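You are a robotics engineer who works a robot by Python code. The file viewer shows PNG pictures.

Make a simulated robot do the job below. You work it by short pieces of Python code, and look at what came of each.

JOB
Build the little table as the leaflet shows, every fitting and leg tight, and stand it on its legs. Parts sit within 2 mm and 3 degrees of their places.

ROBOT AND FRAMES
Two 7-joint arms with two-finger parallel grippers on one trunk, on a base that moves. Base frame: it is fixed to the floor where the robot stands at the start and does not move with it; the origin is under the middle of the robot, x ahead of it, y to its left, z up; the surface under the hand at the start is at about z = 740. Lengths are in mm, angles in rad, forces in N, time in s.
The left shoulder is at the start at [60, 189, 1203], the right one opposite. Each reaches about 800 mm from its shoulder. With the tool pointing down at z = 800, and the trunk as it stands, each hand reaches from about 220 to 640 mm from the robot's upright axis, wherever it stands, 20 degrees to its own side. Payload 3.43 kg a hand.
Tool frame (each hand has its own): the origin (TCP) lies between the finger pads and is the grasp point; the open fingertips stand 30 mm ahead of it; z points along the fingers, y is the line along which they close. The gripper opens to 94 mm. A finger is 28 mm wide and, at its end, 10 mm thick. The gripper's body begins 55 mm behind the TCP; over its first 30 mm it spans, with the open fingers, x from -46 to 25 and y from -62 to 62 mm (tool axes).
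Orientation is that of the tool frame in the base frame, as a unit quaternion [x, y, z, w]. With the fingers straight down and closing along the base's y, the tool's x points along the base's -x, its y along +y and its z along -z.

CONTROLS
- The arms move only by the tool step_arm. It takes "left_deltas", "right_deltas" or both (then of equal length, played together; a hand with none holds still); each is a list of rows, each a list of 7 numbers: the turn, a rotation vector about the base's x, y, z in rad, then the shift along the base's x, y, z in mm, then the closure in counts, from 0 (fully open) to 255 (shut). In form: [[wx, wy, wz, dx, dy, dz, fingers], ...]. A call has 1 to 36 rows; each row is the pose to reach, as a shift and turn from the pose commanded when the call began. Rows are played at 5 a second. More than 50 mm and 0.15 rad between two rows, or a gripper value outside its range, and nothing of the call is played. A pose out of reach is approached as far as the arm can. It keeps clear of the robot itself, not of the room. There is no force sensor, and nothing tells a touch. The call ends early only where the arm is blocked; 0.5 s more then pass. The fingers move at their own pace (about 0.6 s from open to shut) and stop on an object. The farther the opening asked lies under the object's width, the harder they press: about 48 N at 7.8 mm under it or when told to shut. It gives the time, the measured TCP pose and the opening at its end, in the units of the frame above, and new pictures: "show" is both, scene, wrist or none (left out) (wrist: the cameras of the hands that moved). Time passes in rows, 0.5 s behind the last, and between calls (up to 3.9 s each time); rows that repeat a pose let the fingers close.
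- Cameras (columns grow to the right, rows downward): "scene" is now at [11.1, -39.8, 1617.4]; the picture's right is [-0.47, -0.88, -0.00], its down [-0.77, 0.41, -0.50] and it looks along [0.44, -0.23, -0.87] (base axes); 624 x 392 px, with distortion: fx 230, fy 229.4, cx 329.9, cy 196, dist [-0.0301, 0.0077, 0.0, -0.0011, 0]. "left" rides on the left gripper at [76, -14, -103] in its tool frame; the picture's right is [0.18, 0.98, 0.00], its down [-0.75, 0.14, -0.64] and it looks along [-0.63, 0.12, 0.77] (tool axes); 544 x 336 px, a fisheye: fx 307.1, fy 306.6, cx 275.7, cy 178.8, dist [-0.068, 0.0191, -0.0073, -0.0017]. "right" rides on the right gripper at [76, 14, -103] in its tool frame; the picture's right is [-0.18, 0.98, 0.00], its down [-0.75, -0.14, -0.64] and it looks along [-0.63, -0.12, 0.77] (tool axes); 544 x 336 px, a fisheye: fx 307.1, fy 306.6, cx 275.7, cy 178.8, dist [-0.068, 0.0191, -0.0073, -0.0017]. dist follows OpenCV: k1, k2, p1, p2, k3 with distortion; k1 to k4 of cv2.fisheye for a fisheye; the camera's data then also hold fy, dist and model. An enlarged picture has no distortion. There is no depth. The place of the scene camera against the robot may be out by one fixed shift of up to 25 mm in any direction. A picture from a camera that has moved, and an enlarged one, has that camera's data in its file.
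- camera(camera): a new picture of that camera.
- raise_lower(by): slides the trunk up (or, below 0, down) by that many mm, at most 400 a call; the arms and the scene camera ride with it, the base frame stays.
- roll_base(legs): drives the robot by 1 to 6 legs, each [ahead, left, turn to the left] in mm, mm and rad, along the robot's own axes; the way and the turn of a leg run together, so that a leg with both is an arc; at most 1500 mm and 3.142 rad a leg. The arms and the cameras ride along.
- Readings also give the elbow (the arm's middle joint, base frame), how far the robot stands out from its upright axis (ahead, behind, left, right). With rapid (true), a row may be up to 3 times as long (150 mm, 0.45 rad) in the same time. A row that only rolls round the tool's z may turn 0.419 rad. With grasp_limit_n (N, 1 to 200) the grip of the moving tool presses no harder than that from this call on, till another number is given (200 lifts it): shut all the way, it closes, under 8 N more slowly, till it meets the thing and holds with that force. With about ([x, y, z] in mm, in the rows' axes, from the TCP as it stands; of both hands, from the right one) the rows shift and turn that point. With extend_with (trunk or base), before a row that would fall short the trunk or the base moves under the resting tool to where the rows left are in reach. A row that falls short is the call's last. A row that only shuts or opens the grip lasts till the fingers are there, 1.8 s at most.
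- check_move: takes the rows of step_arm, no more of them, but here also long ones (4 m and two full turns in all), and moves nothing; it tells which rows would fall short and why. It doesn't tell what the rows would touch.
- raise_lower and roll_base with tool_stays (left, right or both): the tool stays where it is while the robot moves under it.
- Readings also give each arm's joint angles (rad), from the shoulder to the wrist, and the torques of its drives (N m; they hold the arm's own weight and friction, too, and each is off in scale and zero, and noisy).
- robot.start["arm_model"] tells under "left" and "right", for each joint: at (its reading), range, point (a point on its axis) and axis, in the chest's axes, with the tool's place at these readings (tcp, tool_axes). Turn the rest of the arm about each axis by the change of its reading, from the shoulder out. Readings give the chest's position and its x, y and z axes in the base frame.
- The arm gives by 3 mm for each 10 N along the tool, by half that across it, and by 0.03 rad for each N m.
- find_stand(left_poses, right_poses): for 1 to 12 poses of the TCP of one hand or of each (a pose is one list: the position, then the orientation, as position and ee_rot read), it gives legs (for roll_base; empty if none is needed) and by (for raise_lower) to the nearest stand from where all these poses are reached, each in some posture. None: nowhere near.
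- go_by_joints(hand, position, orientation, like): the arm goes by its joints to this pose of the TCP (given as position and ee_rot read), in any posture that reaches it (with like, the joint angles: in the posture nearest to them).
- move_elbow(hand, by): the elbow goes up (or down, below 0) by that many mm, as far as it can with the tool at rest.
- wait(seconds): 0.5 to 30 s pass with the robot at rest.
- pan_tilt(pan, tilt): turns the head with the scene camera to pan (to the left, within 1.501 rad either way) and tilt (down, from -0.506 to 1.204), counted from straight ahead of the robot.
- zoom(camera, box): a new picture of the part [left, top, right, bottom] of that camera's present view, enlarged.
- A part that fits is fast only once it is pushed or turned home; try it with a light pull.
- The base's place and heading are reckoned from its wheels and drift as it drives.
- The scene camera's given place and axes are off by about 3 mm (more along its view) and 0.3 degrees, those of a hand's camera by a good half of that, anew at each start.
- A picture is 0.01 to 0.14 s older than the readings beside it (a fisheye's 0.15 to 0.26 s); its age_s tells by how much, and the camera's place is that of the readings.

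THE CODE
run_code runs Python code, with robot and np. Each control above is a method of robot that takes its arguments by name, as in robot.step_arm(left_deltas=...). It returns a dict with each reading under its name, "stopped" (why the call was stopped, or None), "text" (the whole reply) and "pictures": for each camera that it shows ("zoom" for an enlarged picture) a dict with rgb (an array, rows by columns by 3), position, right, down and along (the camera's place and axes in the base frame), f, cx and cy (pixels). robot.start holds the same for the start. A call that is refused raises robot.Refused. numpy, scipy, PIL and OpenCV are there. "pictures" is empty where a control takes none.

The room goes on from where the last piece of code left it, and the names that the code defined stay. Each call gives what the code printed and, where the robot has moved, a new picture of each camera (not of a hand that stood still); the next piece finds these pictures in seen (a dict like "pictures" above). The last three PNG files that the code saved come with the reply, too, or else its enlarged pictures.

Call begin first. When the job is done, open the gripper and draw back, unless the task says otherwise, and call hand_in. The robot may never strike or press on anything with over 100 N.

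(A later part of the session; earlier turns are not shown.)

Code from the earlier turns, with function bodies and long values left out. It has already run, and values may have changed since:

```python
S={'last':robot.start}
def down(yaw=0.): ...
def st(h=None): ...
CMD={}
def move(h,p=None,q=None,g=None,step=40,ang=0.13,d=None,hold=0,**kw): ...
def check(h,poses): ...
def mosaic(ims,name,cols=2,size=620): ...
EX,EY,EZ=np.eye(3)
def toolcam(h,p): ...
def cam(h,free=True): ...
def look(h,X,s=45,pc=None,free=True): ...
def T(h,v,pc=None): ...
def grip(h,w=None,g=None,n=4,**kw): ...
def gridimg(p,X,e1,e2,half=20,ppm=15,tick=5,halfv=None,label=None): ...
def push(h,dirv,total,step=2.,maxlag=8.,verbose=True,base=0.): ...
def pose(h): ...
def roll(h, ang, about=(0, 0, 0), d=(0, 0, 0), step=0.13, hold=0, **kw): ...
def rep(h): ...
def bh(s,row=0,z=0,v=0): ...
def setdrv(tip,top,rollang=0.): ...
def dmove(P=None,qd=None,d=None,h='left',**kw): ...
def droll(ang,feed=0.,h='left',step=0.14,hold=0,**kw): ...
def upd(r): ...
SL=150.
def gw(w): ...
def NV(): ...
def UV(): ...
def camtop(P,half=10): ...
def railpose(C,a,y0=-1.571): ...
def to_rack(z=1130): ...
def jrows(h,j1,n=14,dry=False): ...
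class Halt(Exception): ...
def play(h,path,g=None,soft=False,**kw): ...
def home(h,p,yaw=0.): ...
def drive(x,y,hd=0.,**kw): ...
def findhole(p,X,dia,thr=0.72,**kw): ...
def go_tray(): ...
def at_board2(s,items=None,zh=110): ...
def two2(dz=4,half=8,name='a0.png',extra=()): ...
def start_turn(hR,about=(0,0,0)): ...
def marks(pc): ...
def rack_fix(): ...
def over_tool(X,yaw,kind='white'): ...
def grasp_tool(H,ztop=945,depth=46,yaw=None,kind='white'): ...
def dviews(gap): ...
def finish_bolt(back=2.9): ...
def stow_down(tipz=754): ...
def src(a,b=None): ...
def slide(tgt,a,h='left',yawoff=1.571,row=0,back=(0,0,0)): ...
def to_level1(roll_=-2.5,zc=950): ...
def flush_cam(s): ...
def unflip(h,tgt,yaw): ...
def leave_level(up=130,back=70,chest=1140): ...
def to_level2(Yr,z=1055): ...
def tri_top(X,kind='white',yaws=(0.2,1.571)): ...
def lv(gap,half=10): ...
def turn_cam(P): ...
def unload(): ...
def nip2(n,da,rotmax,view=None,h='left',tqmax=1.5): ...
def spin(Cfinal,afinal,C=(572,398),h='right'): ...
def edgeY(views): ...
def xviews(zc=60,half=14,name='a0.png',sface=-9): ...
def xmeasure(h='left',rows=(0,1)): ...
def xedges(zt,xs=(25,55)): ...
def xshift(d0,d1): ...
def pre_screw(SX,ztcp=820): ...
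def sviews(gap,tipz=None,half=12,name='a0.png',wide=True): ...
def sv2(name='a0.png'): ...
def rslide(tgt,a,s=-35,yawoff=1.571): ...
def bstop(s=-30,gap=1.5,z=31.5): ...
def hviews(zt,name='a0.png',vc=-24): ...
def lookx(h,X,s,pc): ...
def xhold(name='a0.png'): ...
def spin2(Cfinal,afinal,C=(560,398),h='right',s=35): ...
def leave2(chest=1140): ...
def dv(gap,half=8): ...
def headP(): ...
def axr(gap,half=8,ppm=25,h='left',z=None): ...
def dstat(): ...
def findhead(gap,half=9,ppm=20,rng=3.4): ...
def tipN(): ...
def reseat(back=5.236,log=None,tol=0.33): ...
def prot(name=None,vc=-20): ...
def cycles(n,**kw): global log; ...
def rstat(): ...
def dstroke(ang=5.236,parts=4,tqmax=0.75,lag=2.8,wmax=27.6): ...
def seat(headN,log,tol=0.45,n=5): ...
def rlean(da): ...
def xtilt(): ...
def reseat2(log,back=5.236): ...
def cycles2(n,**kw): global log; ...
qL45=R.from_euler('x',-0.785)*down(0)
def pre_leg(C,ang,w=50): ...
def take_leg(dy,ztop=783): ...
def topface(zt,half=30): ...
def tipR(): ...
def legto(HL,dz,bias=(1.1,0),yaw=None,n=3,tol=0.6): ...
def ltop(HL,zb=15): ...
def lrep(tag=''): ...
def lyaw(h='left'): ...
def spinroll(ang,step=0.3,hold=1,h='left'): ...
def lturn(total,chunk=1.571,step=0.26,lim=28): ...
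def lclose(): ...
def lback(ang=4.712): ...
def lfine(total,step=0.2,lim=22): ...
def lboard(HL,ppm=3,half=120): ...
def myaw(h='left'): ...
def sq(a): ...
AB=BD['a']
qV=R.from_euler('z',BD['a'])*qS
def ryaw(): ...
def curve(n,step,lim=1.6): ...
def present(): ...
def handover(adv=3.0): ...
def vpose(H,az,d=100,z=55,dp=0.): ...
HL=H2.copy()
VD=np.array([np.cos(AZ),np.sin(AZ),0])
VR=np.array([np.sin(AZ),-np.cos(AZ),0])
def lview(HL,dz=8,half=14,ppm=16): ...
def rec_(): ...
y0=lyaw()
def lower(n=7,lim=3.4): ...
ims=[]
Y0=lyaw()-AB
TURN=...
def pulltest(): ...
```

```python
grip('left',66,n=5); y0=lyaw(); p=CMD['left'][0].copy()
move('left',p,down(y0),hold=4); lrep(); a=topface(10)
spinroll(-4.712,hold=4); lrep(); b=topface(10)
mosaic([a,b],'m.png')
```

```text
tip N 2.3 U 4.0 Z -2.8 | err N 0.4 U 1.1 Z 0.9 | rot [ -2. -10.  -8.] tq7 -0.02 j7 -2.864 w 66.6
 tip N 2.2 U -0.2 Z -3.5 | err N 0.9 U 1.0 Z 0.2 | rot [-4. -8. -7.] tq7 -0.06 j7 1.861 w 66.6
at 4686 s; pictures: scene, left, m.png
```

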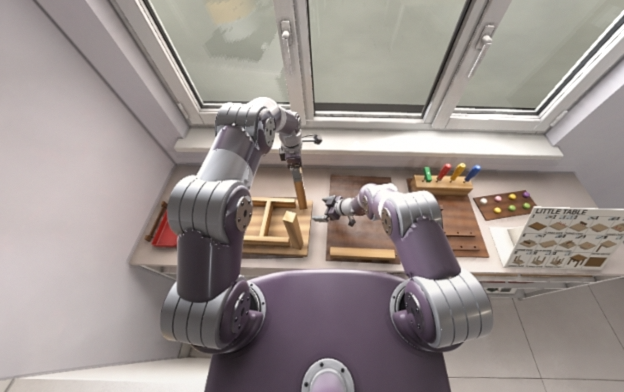

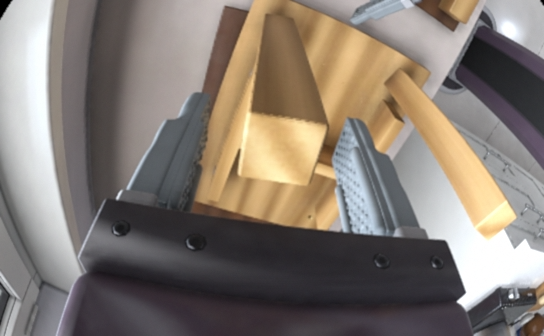

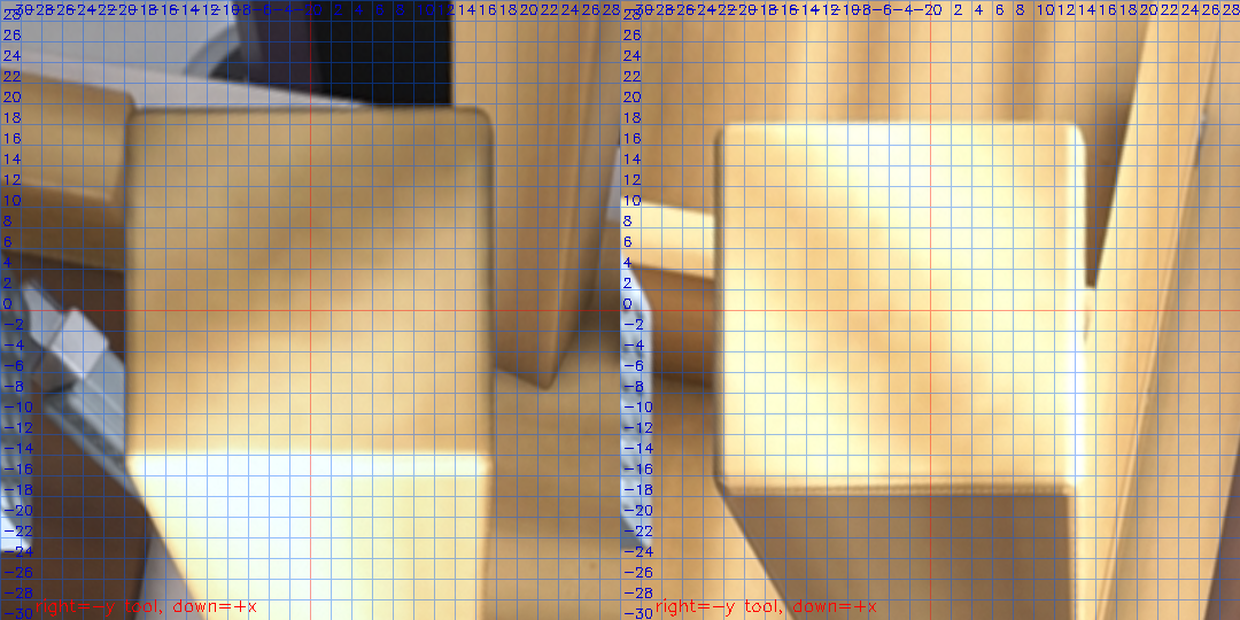

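```python
move('left',d=CMD['left'][1].apply([0,2.3,0]),hold=1); ims=[]
for k in range(9):
    if k: lback()
    lclose(); d,ok=lturn(4.712); TURN+=d
    if k in(2,5,8): ims.append(lview(HL,0,half=30,ppm=10))
    if not ok: break
lrep(); mosaic(ims+[topface(10)],'m.png'); print(TURN,S['last']['left_joint angles'],S['last']['chest position'])
```

```text
turned 4.71 [(-0.04, 5), (0.03, 2), (-0.01, 3)] w 35.1 errZ -0.7
turned 4.71 [(-0.05, 3), (-0.01, 2), (0.07, 4)] w 35.4 errZ 0.1
turned 4.71 [(0.01, 7), (0.04, 6), (-0.02, 6)] w 35.4 errZ -1.2
turned 4.71 [(-0.01, 11), (0.02, 7), (0.03, 6)] w 35.5 errZ -0.5
turned 4.71 [(-0.06, 5), (-0.03, 6), (-0.06, 6)] w 35.3 errZ -1.7
turned 4.71 [(0.04, 7), (-0.03, -1), (0.03, 6)] w 35.5 errZ -0.2
turned 4.71 [(0.02, 7), (-0.01, 9), (-0.08, 6)] w 35.3 errZ -0.1
turned 4.71 [(-0.02, 5), (-0.07, 6), (0.07, 4)] w 35.3 errZ 0.1
turned 4.71 [(-0.01, 5), (0.02, 5), (0.0, 1)] w 35.6 errZ -1.0
 tip N 0.8 U 2.9 Z -12.2 | err N 0.0 U 0.0 Z -1.0 | rot [-1. -6. -1.] tq7 0.0 j7 -2.866 w 35.6
48.108000000000004 [-0.143, 0.888, 0.398, 1.084, 0.005, 0.773, -2.866] [60.6, 51.2, 1315.9]
at 4803 s; pictures: scene, left, m.png
```

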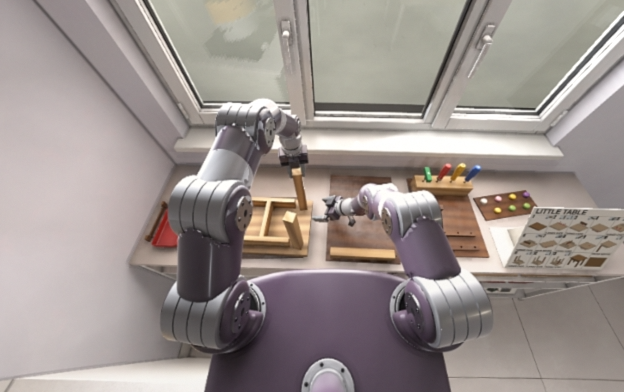

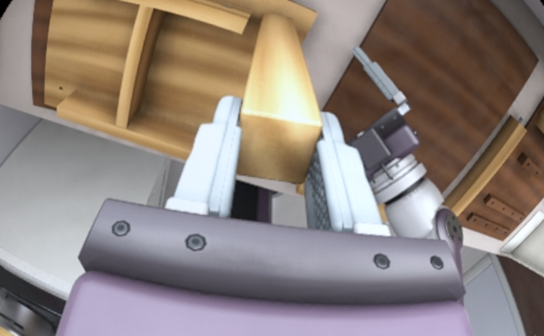

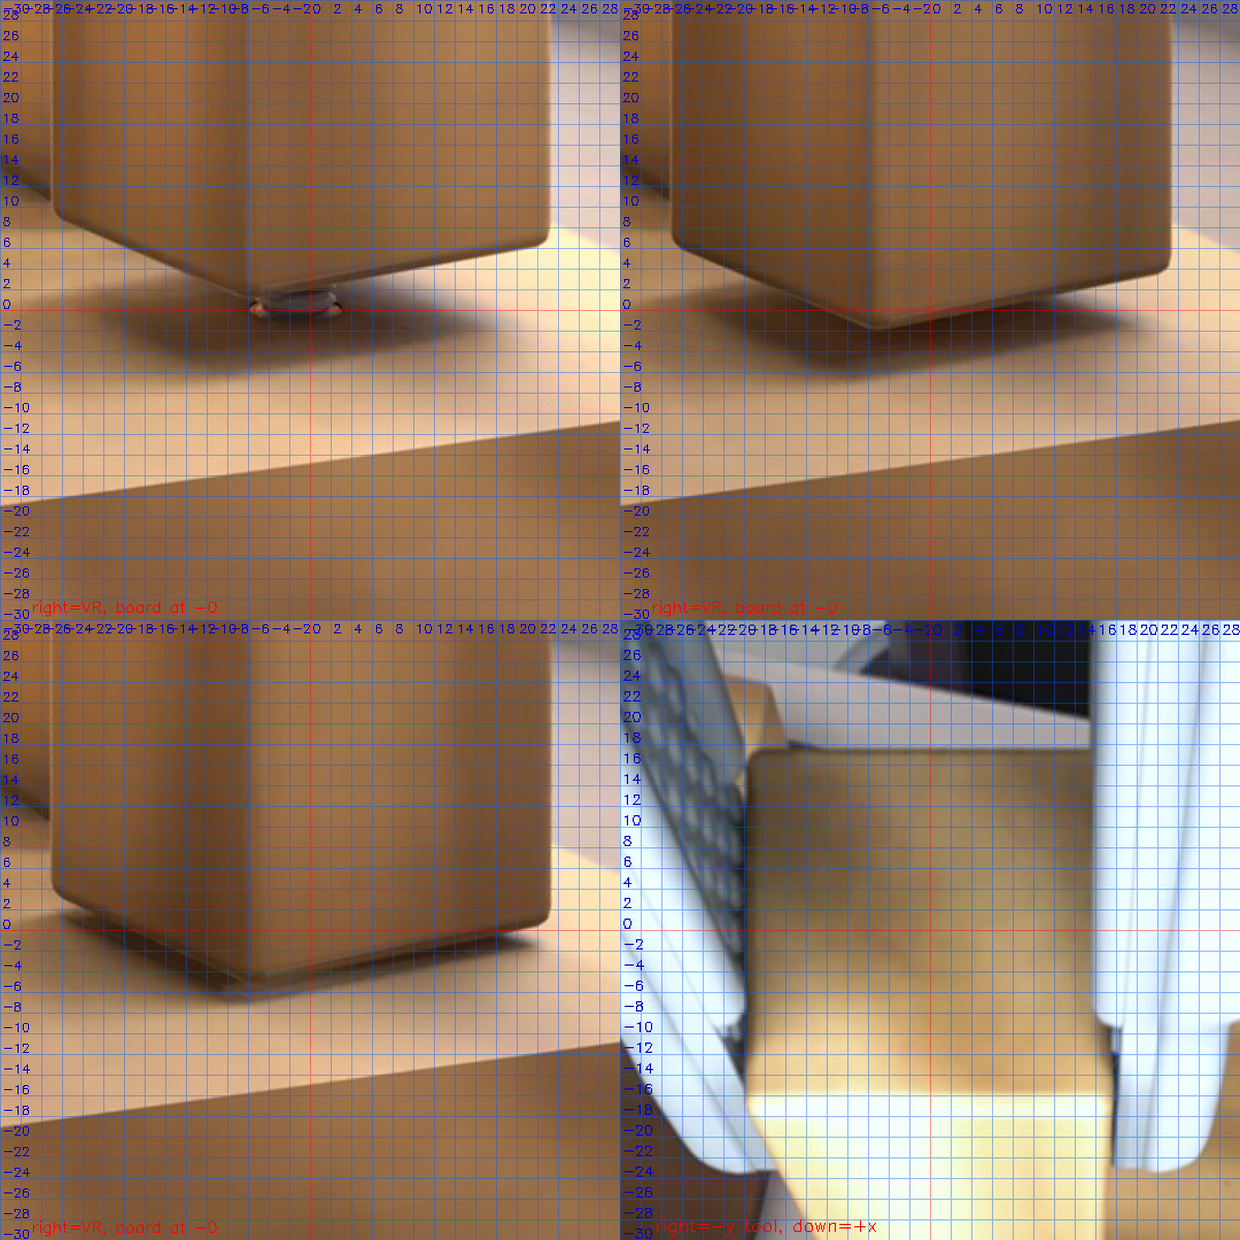

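```python
lback(); lclose(); d,ok=lturn(4.712,chunk=0.6,lim=20); TURN+=d
for k in range(2):
    if not ok: break
    lback(); lclose(); d,ok=lfine(4.712,step=0.1,lim=17); TURN+=d
print(TURN,'past square',-sq(myaw()-AB),dstat())
z=look('left',HL,110,free=False)
mosaic([gridimg(z,HL,-UV(),-NV(),60,8,4,halfv=60,label='board plane'),lview(HL,0,half=30,ppm=10)],'m.png')
```

```text
turned 4.71 [(-0.01, 7), (-0.03, 2), (-0.05, 4), (-0.03, 2), (-0.02, 7), (-0.01, 7), (-0.02, 4), (0.08, 8)] w 35.5 errZ 0.5
TORQUE [(2.5, -0.04, 4), (2.6, -0.07, 4), (2.7, -0.01, 7), (2.8, -0.1, 8), (2.9, -0.29, 13), (3.0, -0.49, 18)]
55.82000000000001 past square -0.3405296929065009 {'tq': -0.49, 'rot': 18, 'lag': 0.7, 'w': 35.5, 'j7': -1.145, 'rw': 93.9}
at 4843 s; pictures: scene, left, m.png
```

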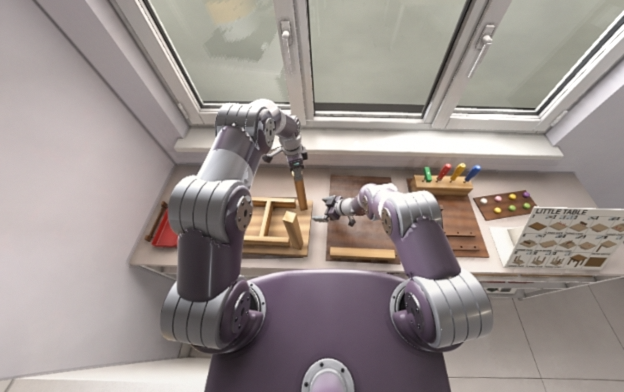

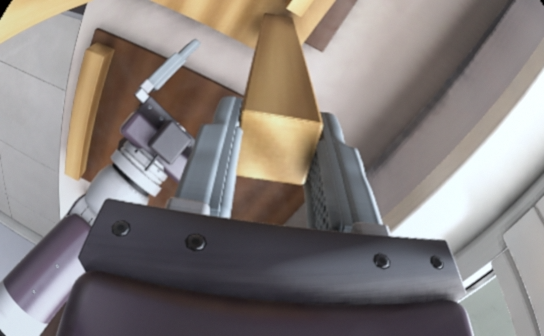

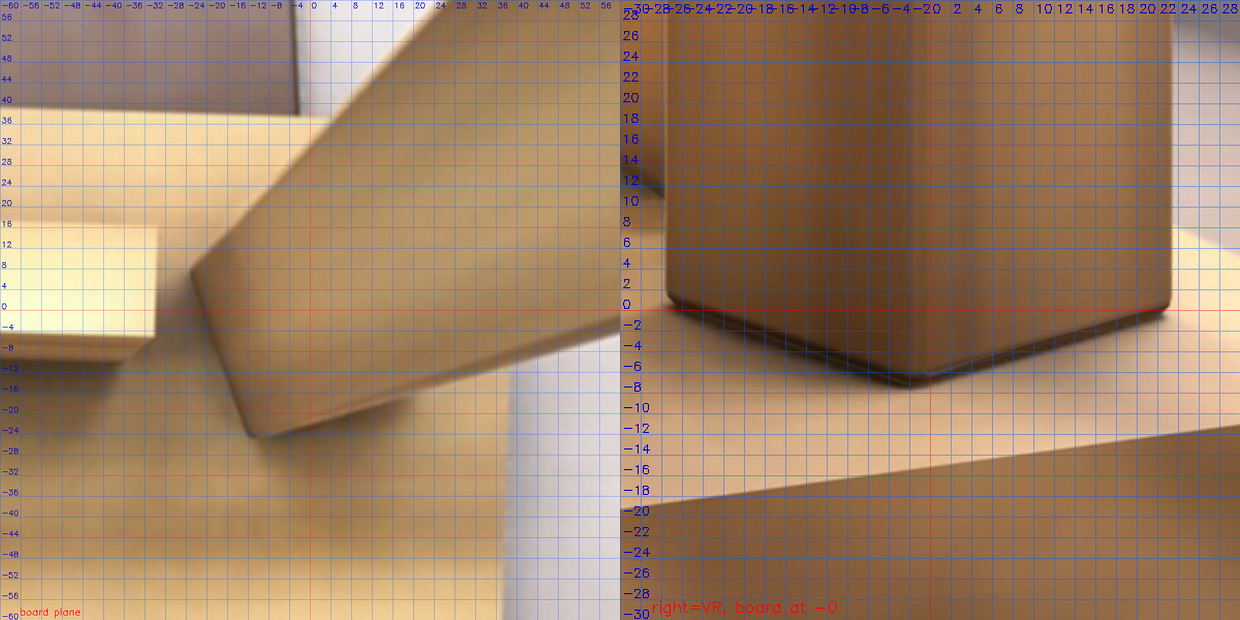

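```python
roll('left',-0.012,hold=1)
H1=bh(-SL,0); az=np.pi/2+AB-0.27; dv=np.array([np.cos(az),np.sin(az),0]); rv_=np.array([np.sin(az),-np.cos(az),0])
p,q=vpose(H1,az,85,75)
print(check('right',[(CMD['right'][0]-VD*30+[0,0,20],CMD['right'][1]),(p,q),vpose(H1,az,24,75)]))
move('right',d=-VD*30+[0,0,20]); move('right',p,q,hold=4); st('right'); st('left')
X=H1+[0,0,40]-dv*18; z=look('right',X,90,free=False)
mosaic([gridimg(z,X,rv_,-EZ,50,6,4,label='near face of leg 10')],'m.png')
```

```text
every row is in reach
right p [438.5  95.6 847.8] x [-0.213, -0.626, -0.75] z [0.23, 0.714, -0.661] grip 93.9 j [-0.36, 1.094, 1.578, 0.353, 2.161, 0.78, -3.005]
left p [ 651.3  169.  1050.2] x [-0.293, 0.956, -0.007] z [0.001, -0.007, -1.0] grip 35.5 j [-0.141, 0.899, 0.476, 1.004, 0.01, 0.757, -1.147]
at 4846 s; pictures: scene, right, m.png
```

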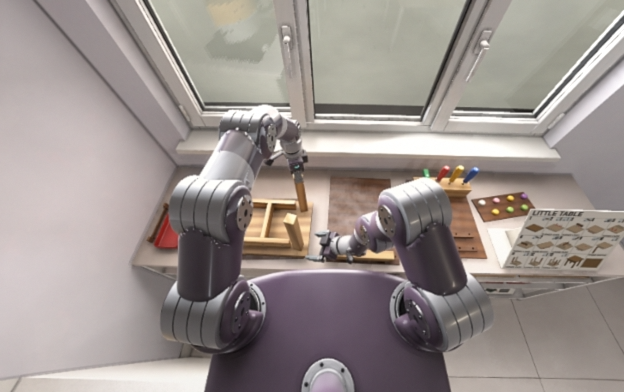

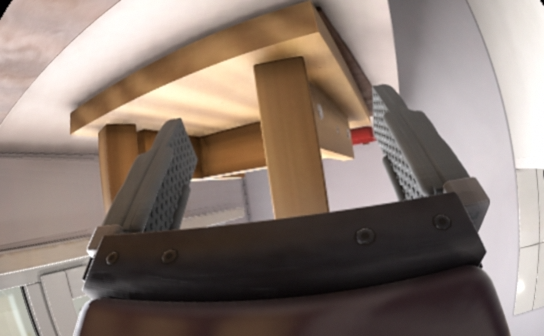

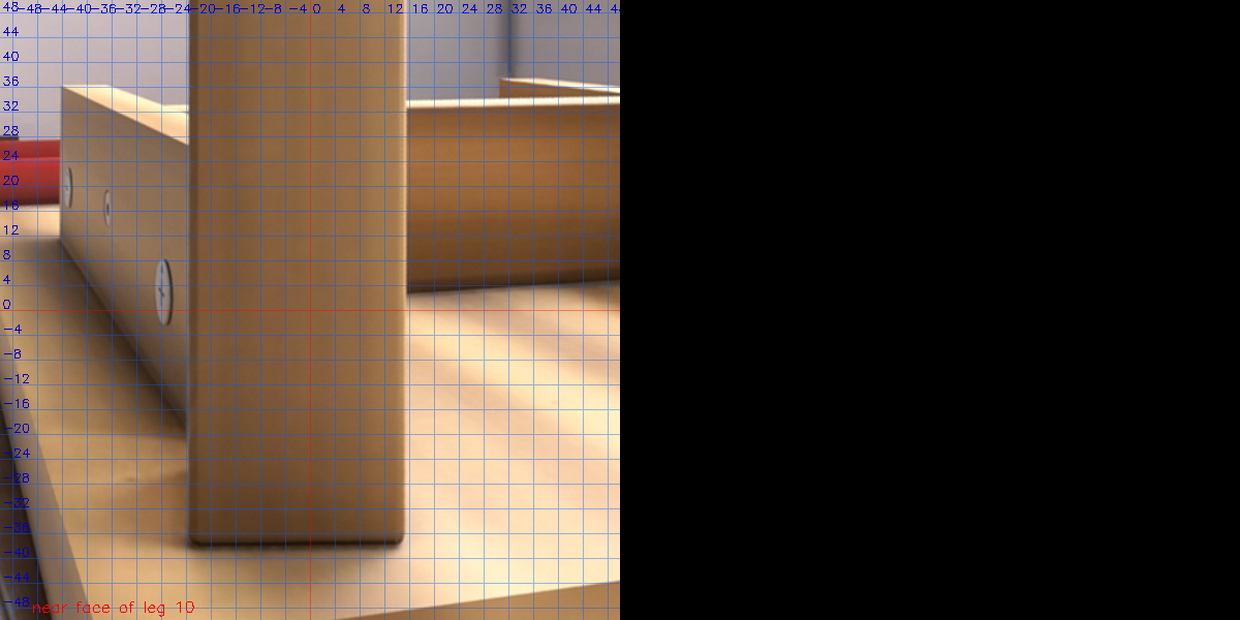

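```python
tg=H1-dv*20-rv_*1.9+[0,0,75]
move('right',tg-dv*25,q,g=gw(60),step=20); l=push('right',dv,25,step=8.4,maxlag=4,verbose=False); print(np.round(l,1))
e=tg-pose('right')[0]; move('right',d=rv_*(e@rv_)*0.8)
w=grip('right',g=255,n=6); rep('right')
r0=pose('right')[0].copy()
c=curve(22,0.02,lim=2.35)
for x in c: print(x)
lrep(); roll('left',-dstat()['rot']/1000+0.005,step=0.03,hold=3); print(dstat(),-sq(myaw()-AB))
z=look('left',HL,110,free=False)
mosaic([gridimg(z,HL,-UV(),-NV(),60,8,4,halfv=60,label='board plane'),topface(10)],'m.png')
```

```text
[-0.3 -1.2 -0.6]
p [455.5 159.2 845.4] err [ 0.1  1.7 -0.8] rot(tool) [ 1. -1.  7.] j7 -2.901 tq7 -0.17 w 39.6
(-0.336, -0.51, 21, 35.5, 0.0)
(-0.321, -0.61, 26, 35.5, 0.0)
(-0.303, -0.82, 29, 35.5, 0.0)
(-0.289, -1.05, 35, 35.5, -0.1)
(-0.272, -1.16, 37, 35.5, -0.1)
(-0.255, -1.33, 40, 35.5, -0.1)
(-0.242, -1.47, 47, 35.5, -0.1)
(-0.225, -1.61, 50, 35.5, -0.1)
(-0.211, -1.8, 56, 35.5, -0.1)
(-0.193, -2.03, 59, 35.5, -0.1)
(-0.179, -2.15, 64, 35.5, -0.1)
(-0.164, -2.37, 70, 35.5, 0.0)
 tip N -4.9 U 2.3 Z -12.5 | err N -0.6 U 0.5 Z 0.6 | rot [  0. -12. -70.] tq7 -2.37 j7 -1.321 w 35.5
{'tq': -0.1, 'rot': 5, 'lag': 0.5, 'w': 35.5, 'j7': -1.321, 'rw': 39.6} -0.16443934750222278
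at 4857 s; pictures: scene, right, left, m.png
```

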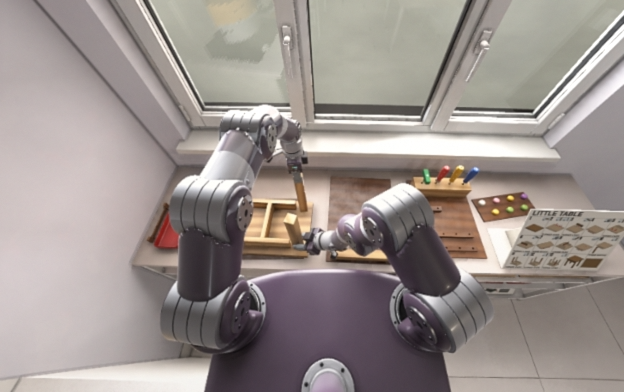

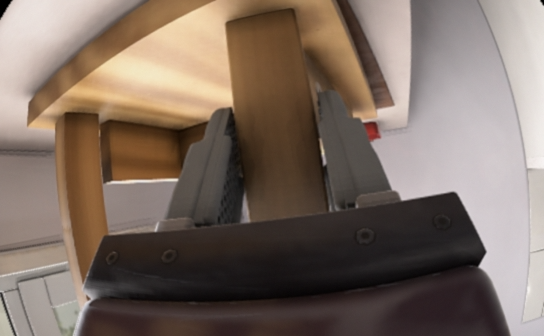

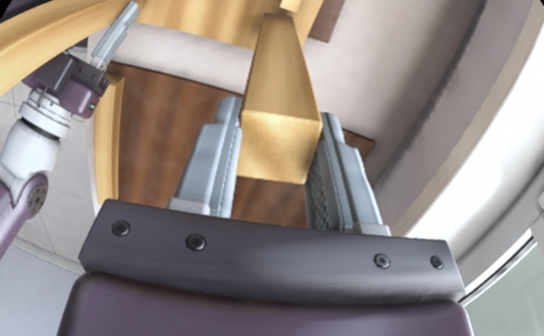

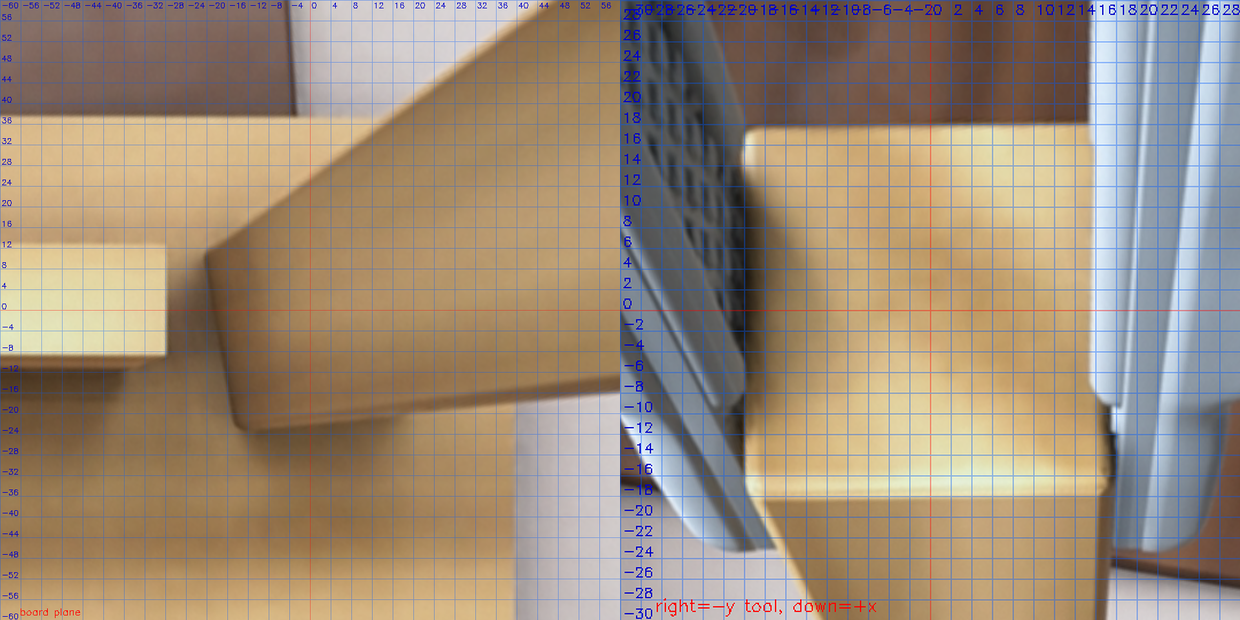

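```python
grip('left',66,n=4); move('left',d=[0,0,60],step=20)
grip('right',66,n=4); move('right',d=-dv*70+[0,0,20],step=20)
move('left',[560,250,1160],down(0))
move('right',[470,-40,940],qV); move('right',[450,-90,930],down(1.524)); st('right')
im=pre_leg([428.2,-93.5,783],1.524,w=54); st('right')
H3,H4=bh(SL,0),bh(SL,1)
print(check('left',[([560,250,1160],down(0)),([560,470,1150],down(0)),(H3+[0,0,310],down(0)),(H3+[0,0,275],down(0))]))
print(check('left',[([560,470,1150],down(0)),(H4+[0,0,310],down(0)),(H4+[0,0,275],down(0))]))
mosaic([im],'m.png')
```

```text
right p [451.8 -89.1 929.1] x [-0.05, -0.999, -0.001] z [0.003, 0.001, -1.0] grip 65.8 j [-0.166, 0.719, 0.916, 1.503, 0.693, -0.002, -2.044]
right p [429.2 -93.8 858.8] x [-0.05, -0.999, 0.0] z [0.004, -0.0, -1.0] grip 53.6 j [-0.164, 0.813, 1.253, 1.075, 0.661, -0.002, -2.014]
every row is in reach
left hand would fall short: row 2 (row 2: joint 6 at its end (1 is at the shoulder); short by 7.0 mm and 0.0 rad; another posture of the arm reaches the last pose; with extend_with the robot looks for a place from which the rows are in reach)
at 4870 s; pictures: scene, right, left, m.png
```

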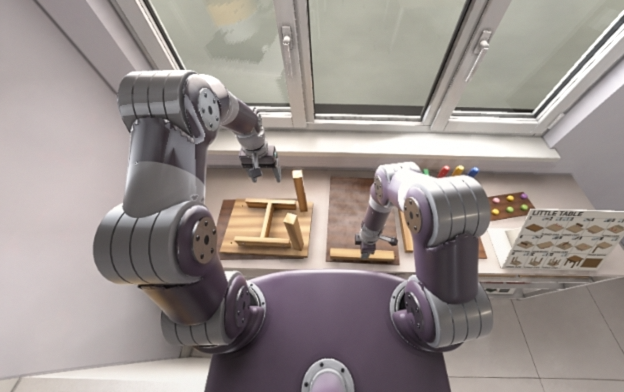

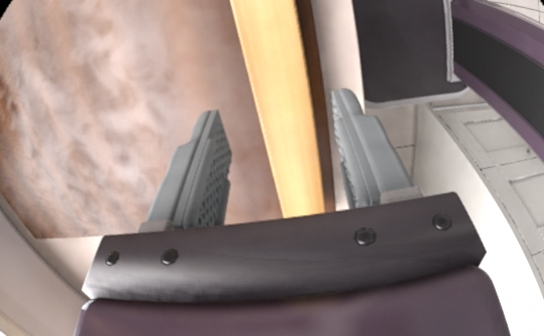

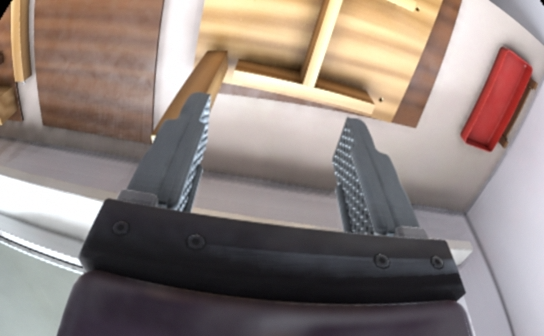

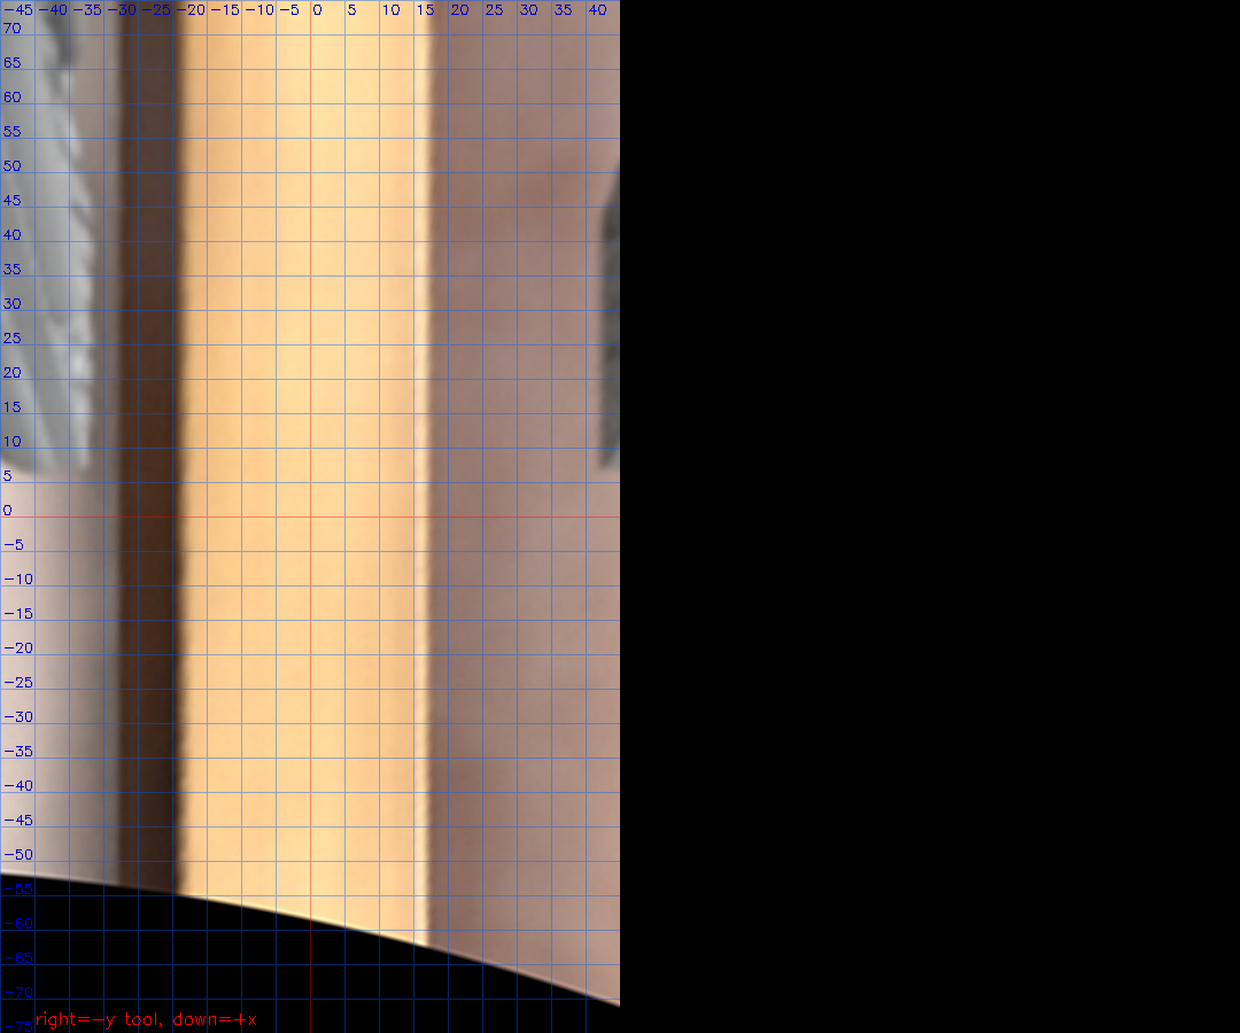

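```python
take_leg(-0.8,ztop=787)
mosaic([present()],'m.png')
```

```text
[-0.6 -2.  -0.  -0.2]
p [428.2 -91.6 793.2] err [0.8 1.8 0.2] rot(tool) [ 1. -2.  2.] j7 -1.986 tq7 -0.13 w 35.5
every row is in reach
right p [ 481.  -110.3  983.8] x [-0.007, -0.709, -0.705] z [0.006, 0.705, -0.709] grip 35.5 j [0.351, 0.59, 1.084, 1.229, 1.035, 0.885, -2.85]
left p [ 479.6   44.4 1107.4] x [-1.0, -0.007, 0.003] z [0.003, -0.705, -0.709] grip 56.4 j [-0.152, 0.377, 0.675, 1.794, 1.424, 0.784, -1.148]
at 4887 s; pictures: scene, right, left, m.png
```

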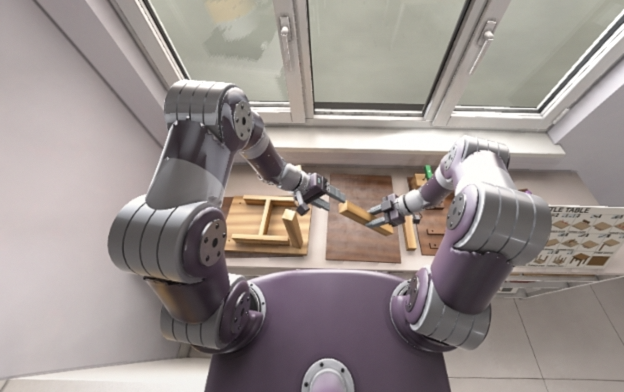

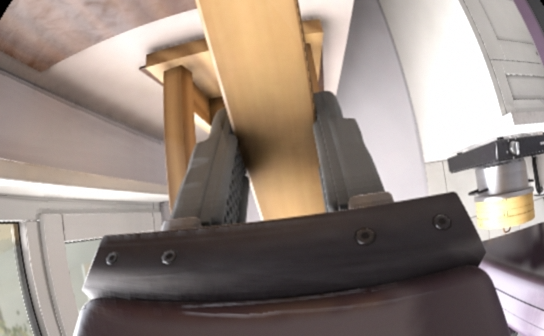

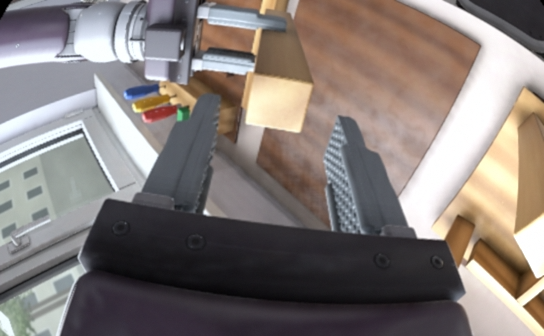

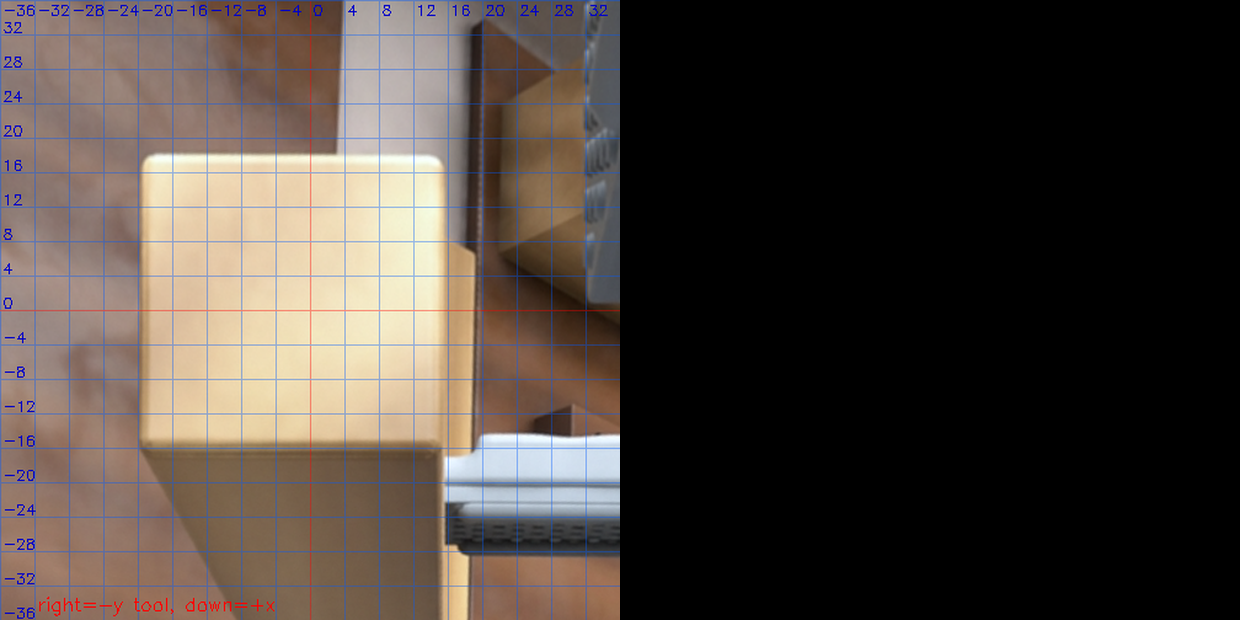

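```python
move('left',d=qL45.apply([-2.0,1.9,50]),step=15,hold=4); mosaic([topface(10)],'m.png'); rep('left')
```

```text
p [ 481.3   10.  1070.2] err [-0.7 -0.9  1. ] rot(tool) [-3. -3. -8.] j7 -1.213 tq7 0.05 w 56.4
at 4889 s; pictures: scene, left, m.png
```

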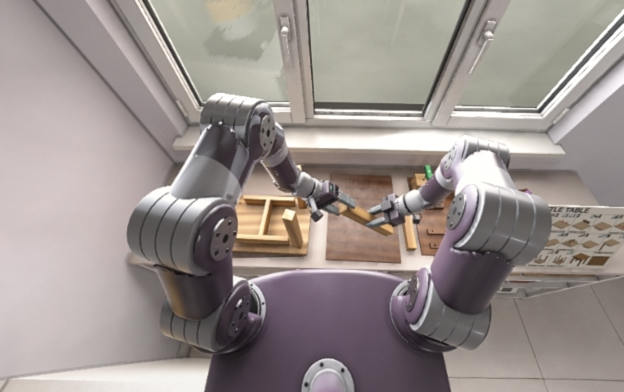

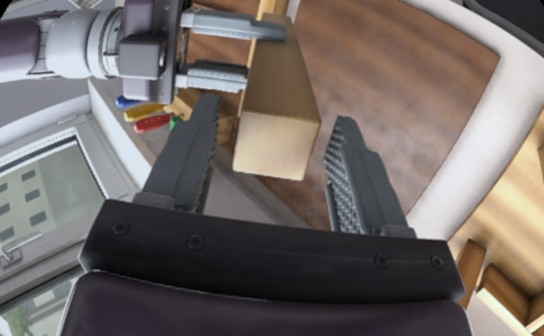

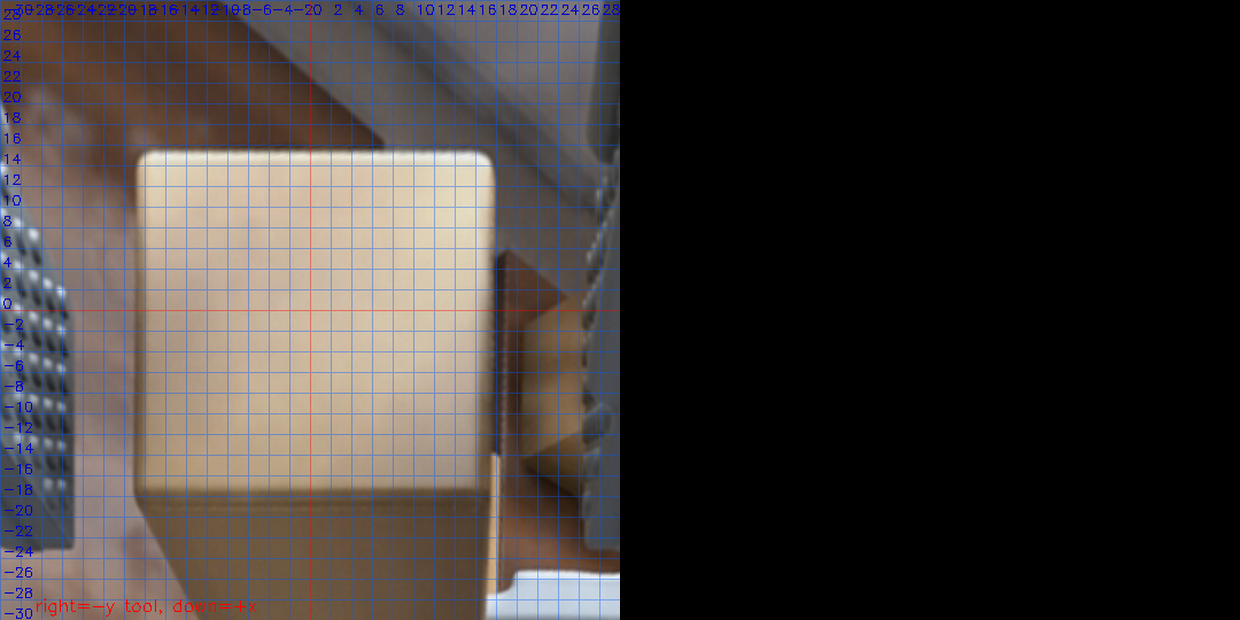

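```python
handover(4.5); move('left',hold=2)
def tipcal():
    global VD,VR
    P=CMD['left'][0]-[0,0,291.5]; AZ=1.25; VD=np.array([np.cos(AZ),np.sin(AZ),0]); VR=np.array([np.sin(AZ),-np.cos(AZ),0])
    p,q=vpose(P,AZ,105,45); print(check('right',[(p-VD*40+[0,0,30],q),(p,q)])); move('right',p-VD*40+[0,0,30],q); move('right',p,q,hold=3)
    ims=[]; rec=[]; 
    move('left',q=down(-0.9),hold=3)
    for k in range(4):
        if k: roll('left',-1.05,hold=4)
        pp,qq=pose('left'); t=pp+qq.apply([0,0,291.5])-P; rec.append((t@VR,qq.apply(EX)@VR,qq.apply(EY)@VR,t[2])); print(np.round(rec[-1],2),S['last']['left_joint angles'][6])
        ims.append(lview(P,4))
    return np.array(rec),ims
def legend(zb=279.5):
    z=toolcam('left',look('left',T('left',[18,0,zb]),60,free=False)); return gridimg(z,[0,0,zb],-EY,EX,30,9,2,label='leg end: right=-y tool, down=+x')
rec,ims=tipcal(); mosaic(ims+[legend(),topface(10)],'m.png')
```

```text
p [ 482.3    8.8 1067.1] err [0.3 1.1 1.1] rot(tool) [ 1. -1. -1.] j7 -1.218 tq7 -0.04 w 35.4
p [ 480.8 -111.5  983.6] err [ 0.8 -1.5 -1.4] rot(tool) [6. 2. 7.] j7 -2.85 tq7 -0.05 w 35.5
p [ 482.5    6.4 1067.4] err [ 0.5 -1.3  1.4] rot(tool) [-9. -5. -1.] j7 -1.239 tq7 0.05 w 35.4
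every row is in reach
[ 1.02 -0.84  0.54  0.3 ] -0.438
[ 0.15 -0.89 -0.46  0.6 ] 0.618
[-1.95 -0.04 -1.    0.42] 1.674
[-2.46  0.85 -0.53  0.51] 2.717
at 4911 s; pictures: scene, right, left, m.png
```

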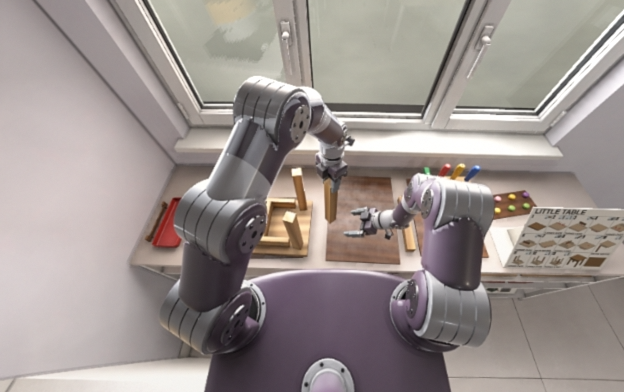

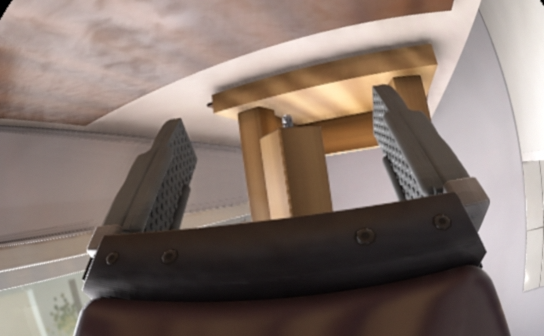

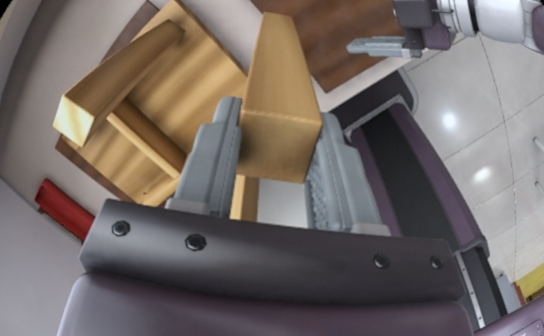

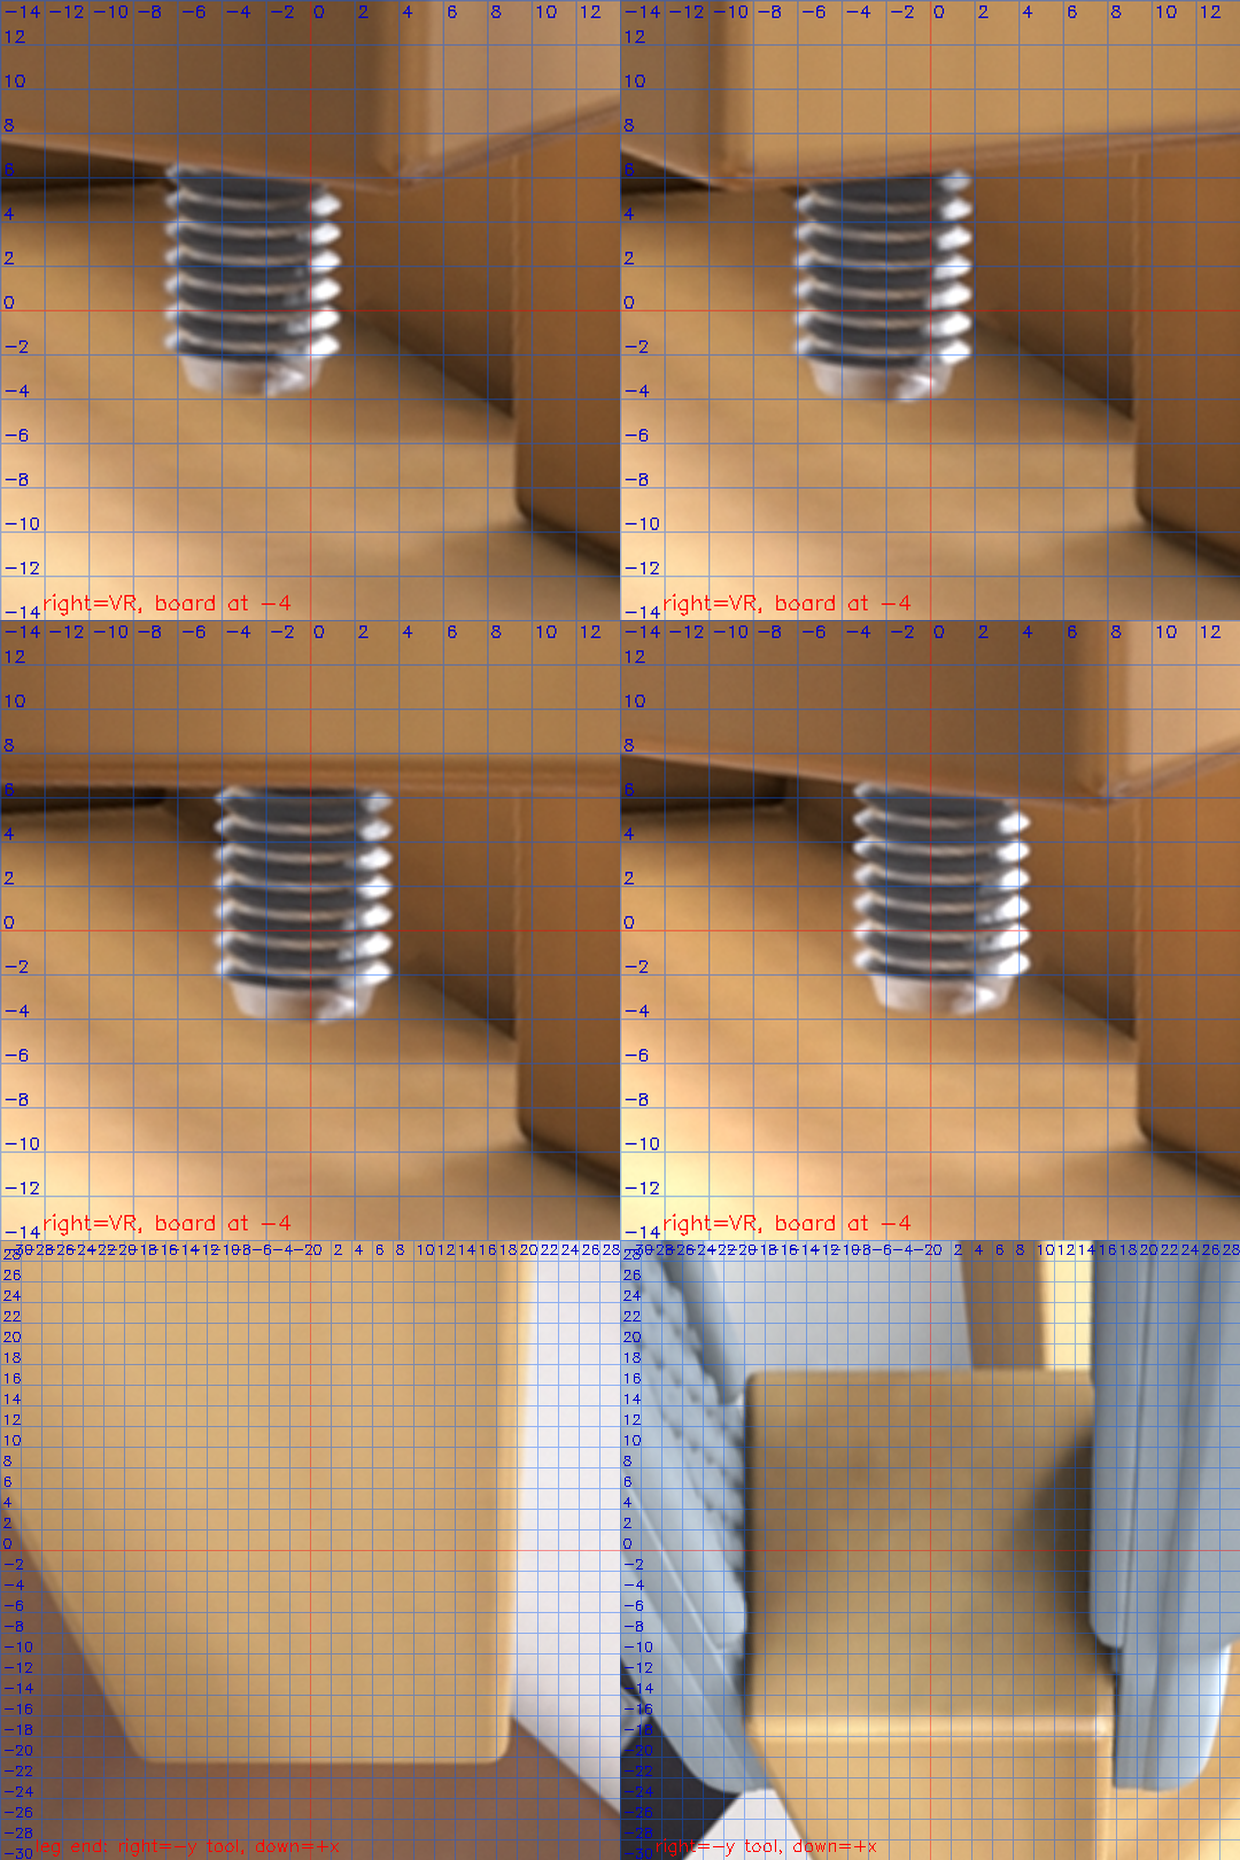

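```python
def tipfit(rec,obs):
    A=np.c_[np.ones(len(rec)),rec[:,1],rec[:,2]]; b=np.array(obs)-rec[:,0]; s=np.linalg.lstsq(A,b,rcond=None)[0]; print('c,tx,ty',s.round(2),'res',(A@s-b).round(2)); return s[1:]
t2=tipfit(rec,[-2.65,-2.15,-0.3,0.5]); TC=np.array([2.6,-0.9,291.3])
setdrv([t2[0],t2[1],291.3],[0,0,9.7])
move('right',d=-VD*40+[0,0,60])
HL=bh(SL,0); YS=AB+2.9
move('left',[562,40,1160],hold=0); move('left',[566,330,1160]); move('left',[572,475,1160]); st('left')
y0=lyaw(); print(y0)
dmove(HL+UV()*0-NV()*0+[0,0,85],down(y0),hold=1); st('left')
ex=CMD['left'][1].apply(EX); ex[2]=0; print(ex)
dmove(HL+UV()*15-NV()*0+[0,0,70],down(y0),hold=4); 
pc=cam('left'); mosaic([gridimg(pc,HL,-UV(),-NV(),80,6,10,label='board plane')],'m.png')
```

```text
c,tx,ty [-0.36  2.88 -1.89] res [-0.12  0.25 -0.25  0.12]
left p [ 575.3  476.  1159.4] x [0.633, -0.774, -0.012] z [-0.009, 0.008, -1.0] grip 35.4 j [0.508, 0.735, 0.131, 1.403, -0.012, 0.874, 1.751]
2.2500000000000004
left p [ 479.2  474.8 1148.6] x [0.632, -0.775, -0.018] z [-0.017, 0.009, -1.0] grip 35.4 j [0.621, 0.504, 0.258, 1.744, -0.028, 0.641, 1.651]
[ 0.63 -0.78  0.  ]
at 4920 s; pictures: scene, right, left, m.png
```

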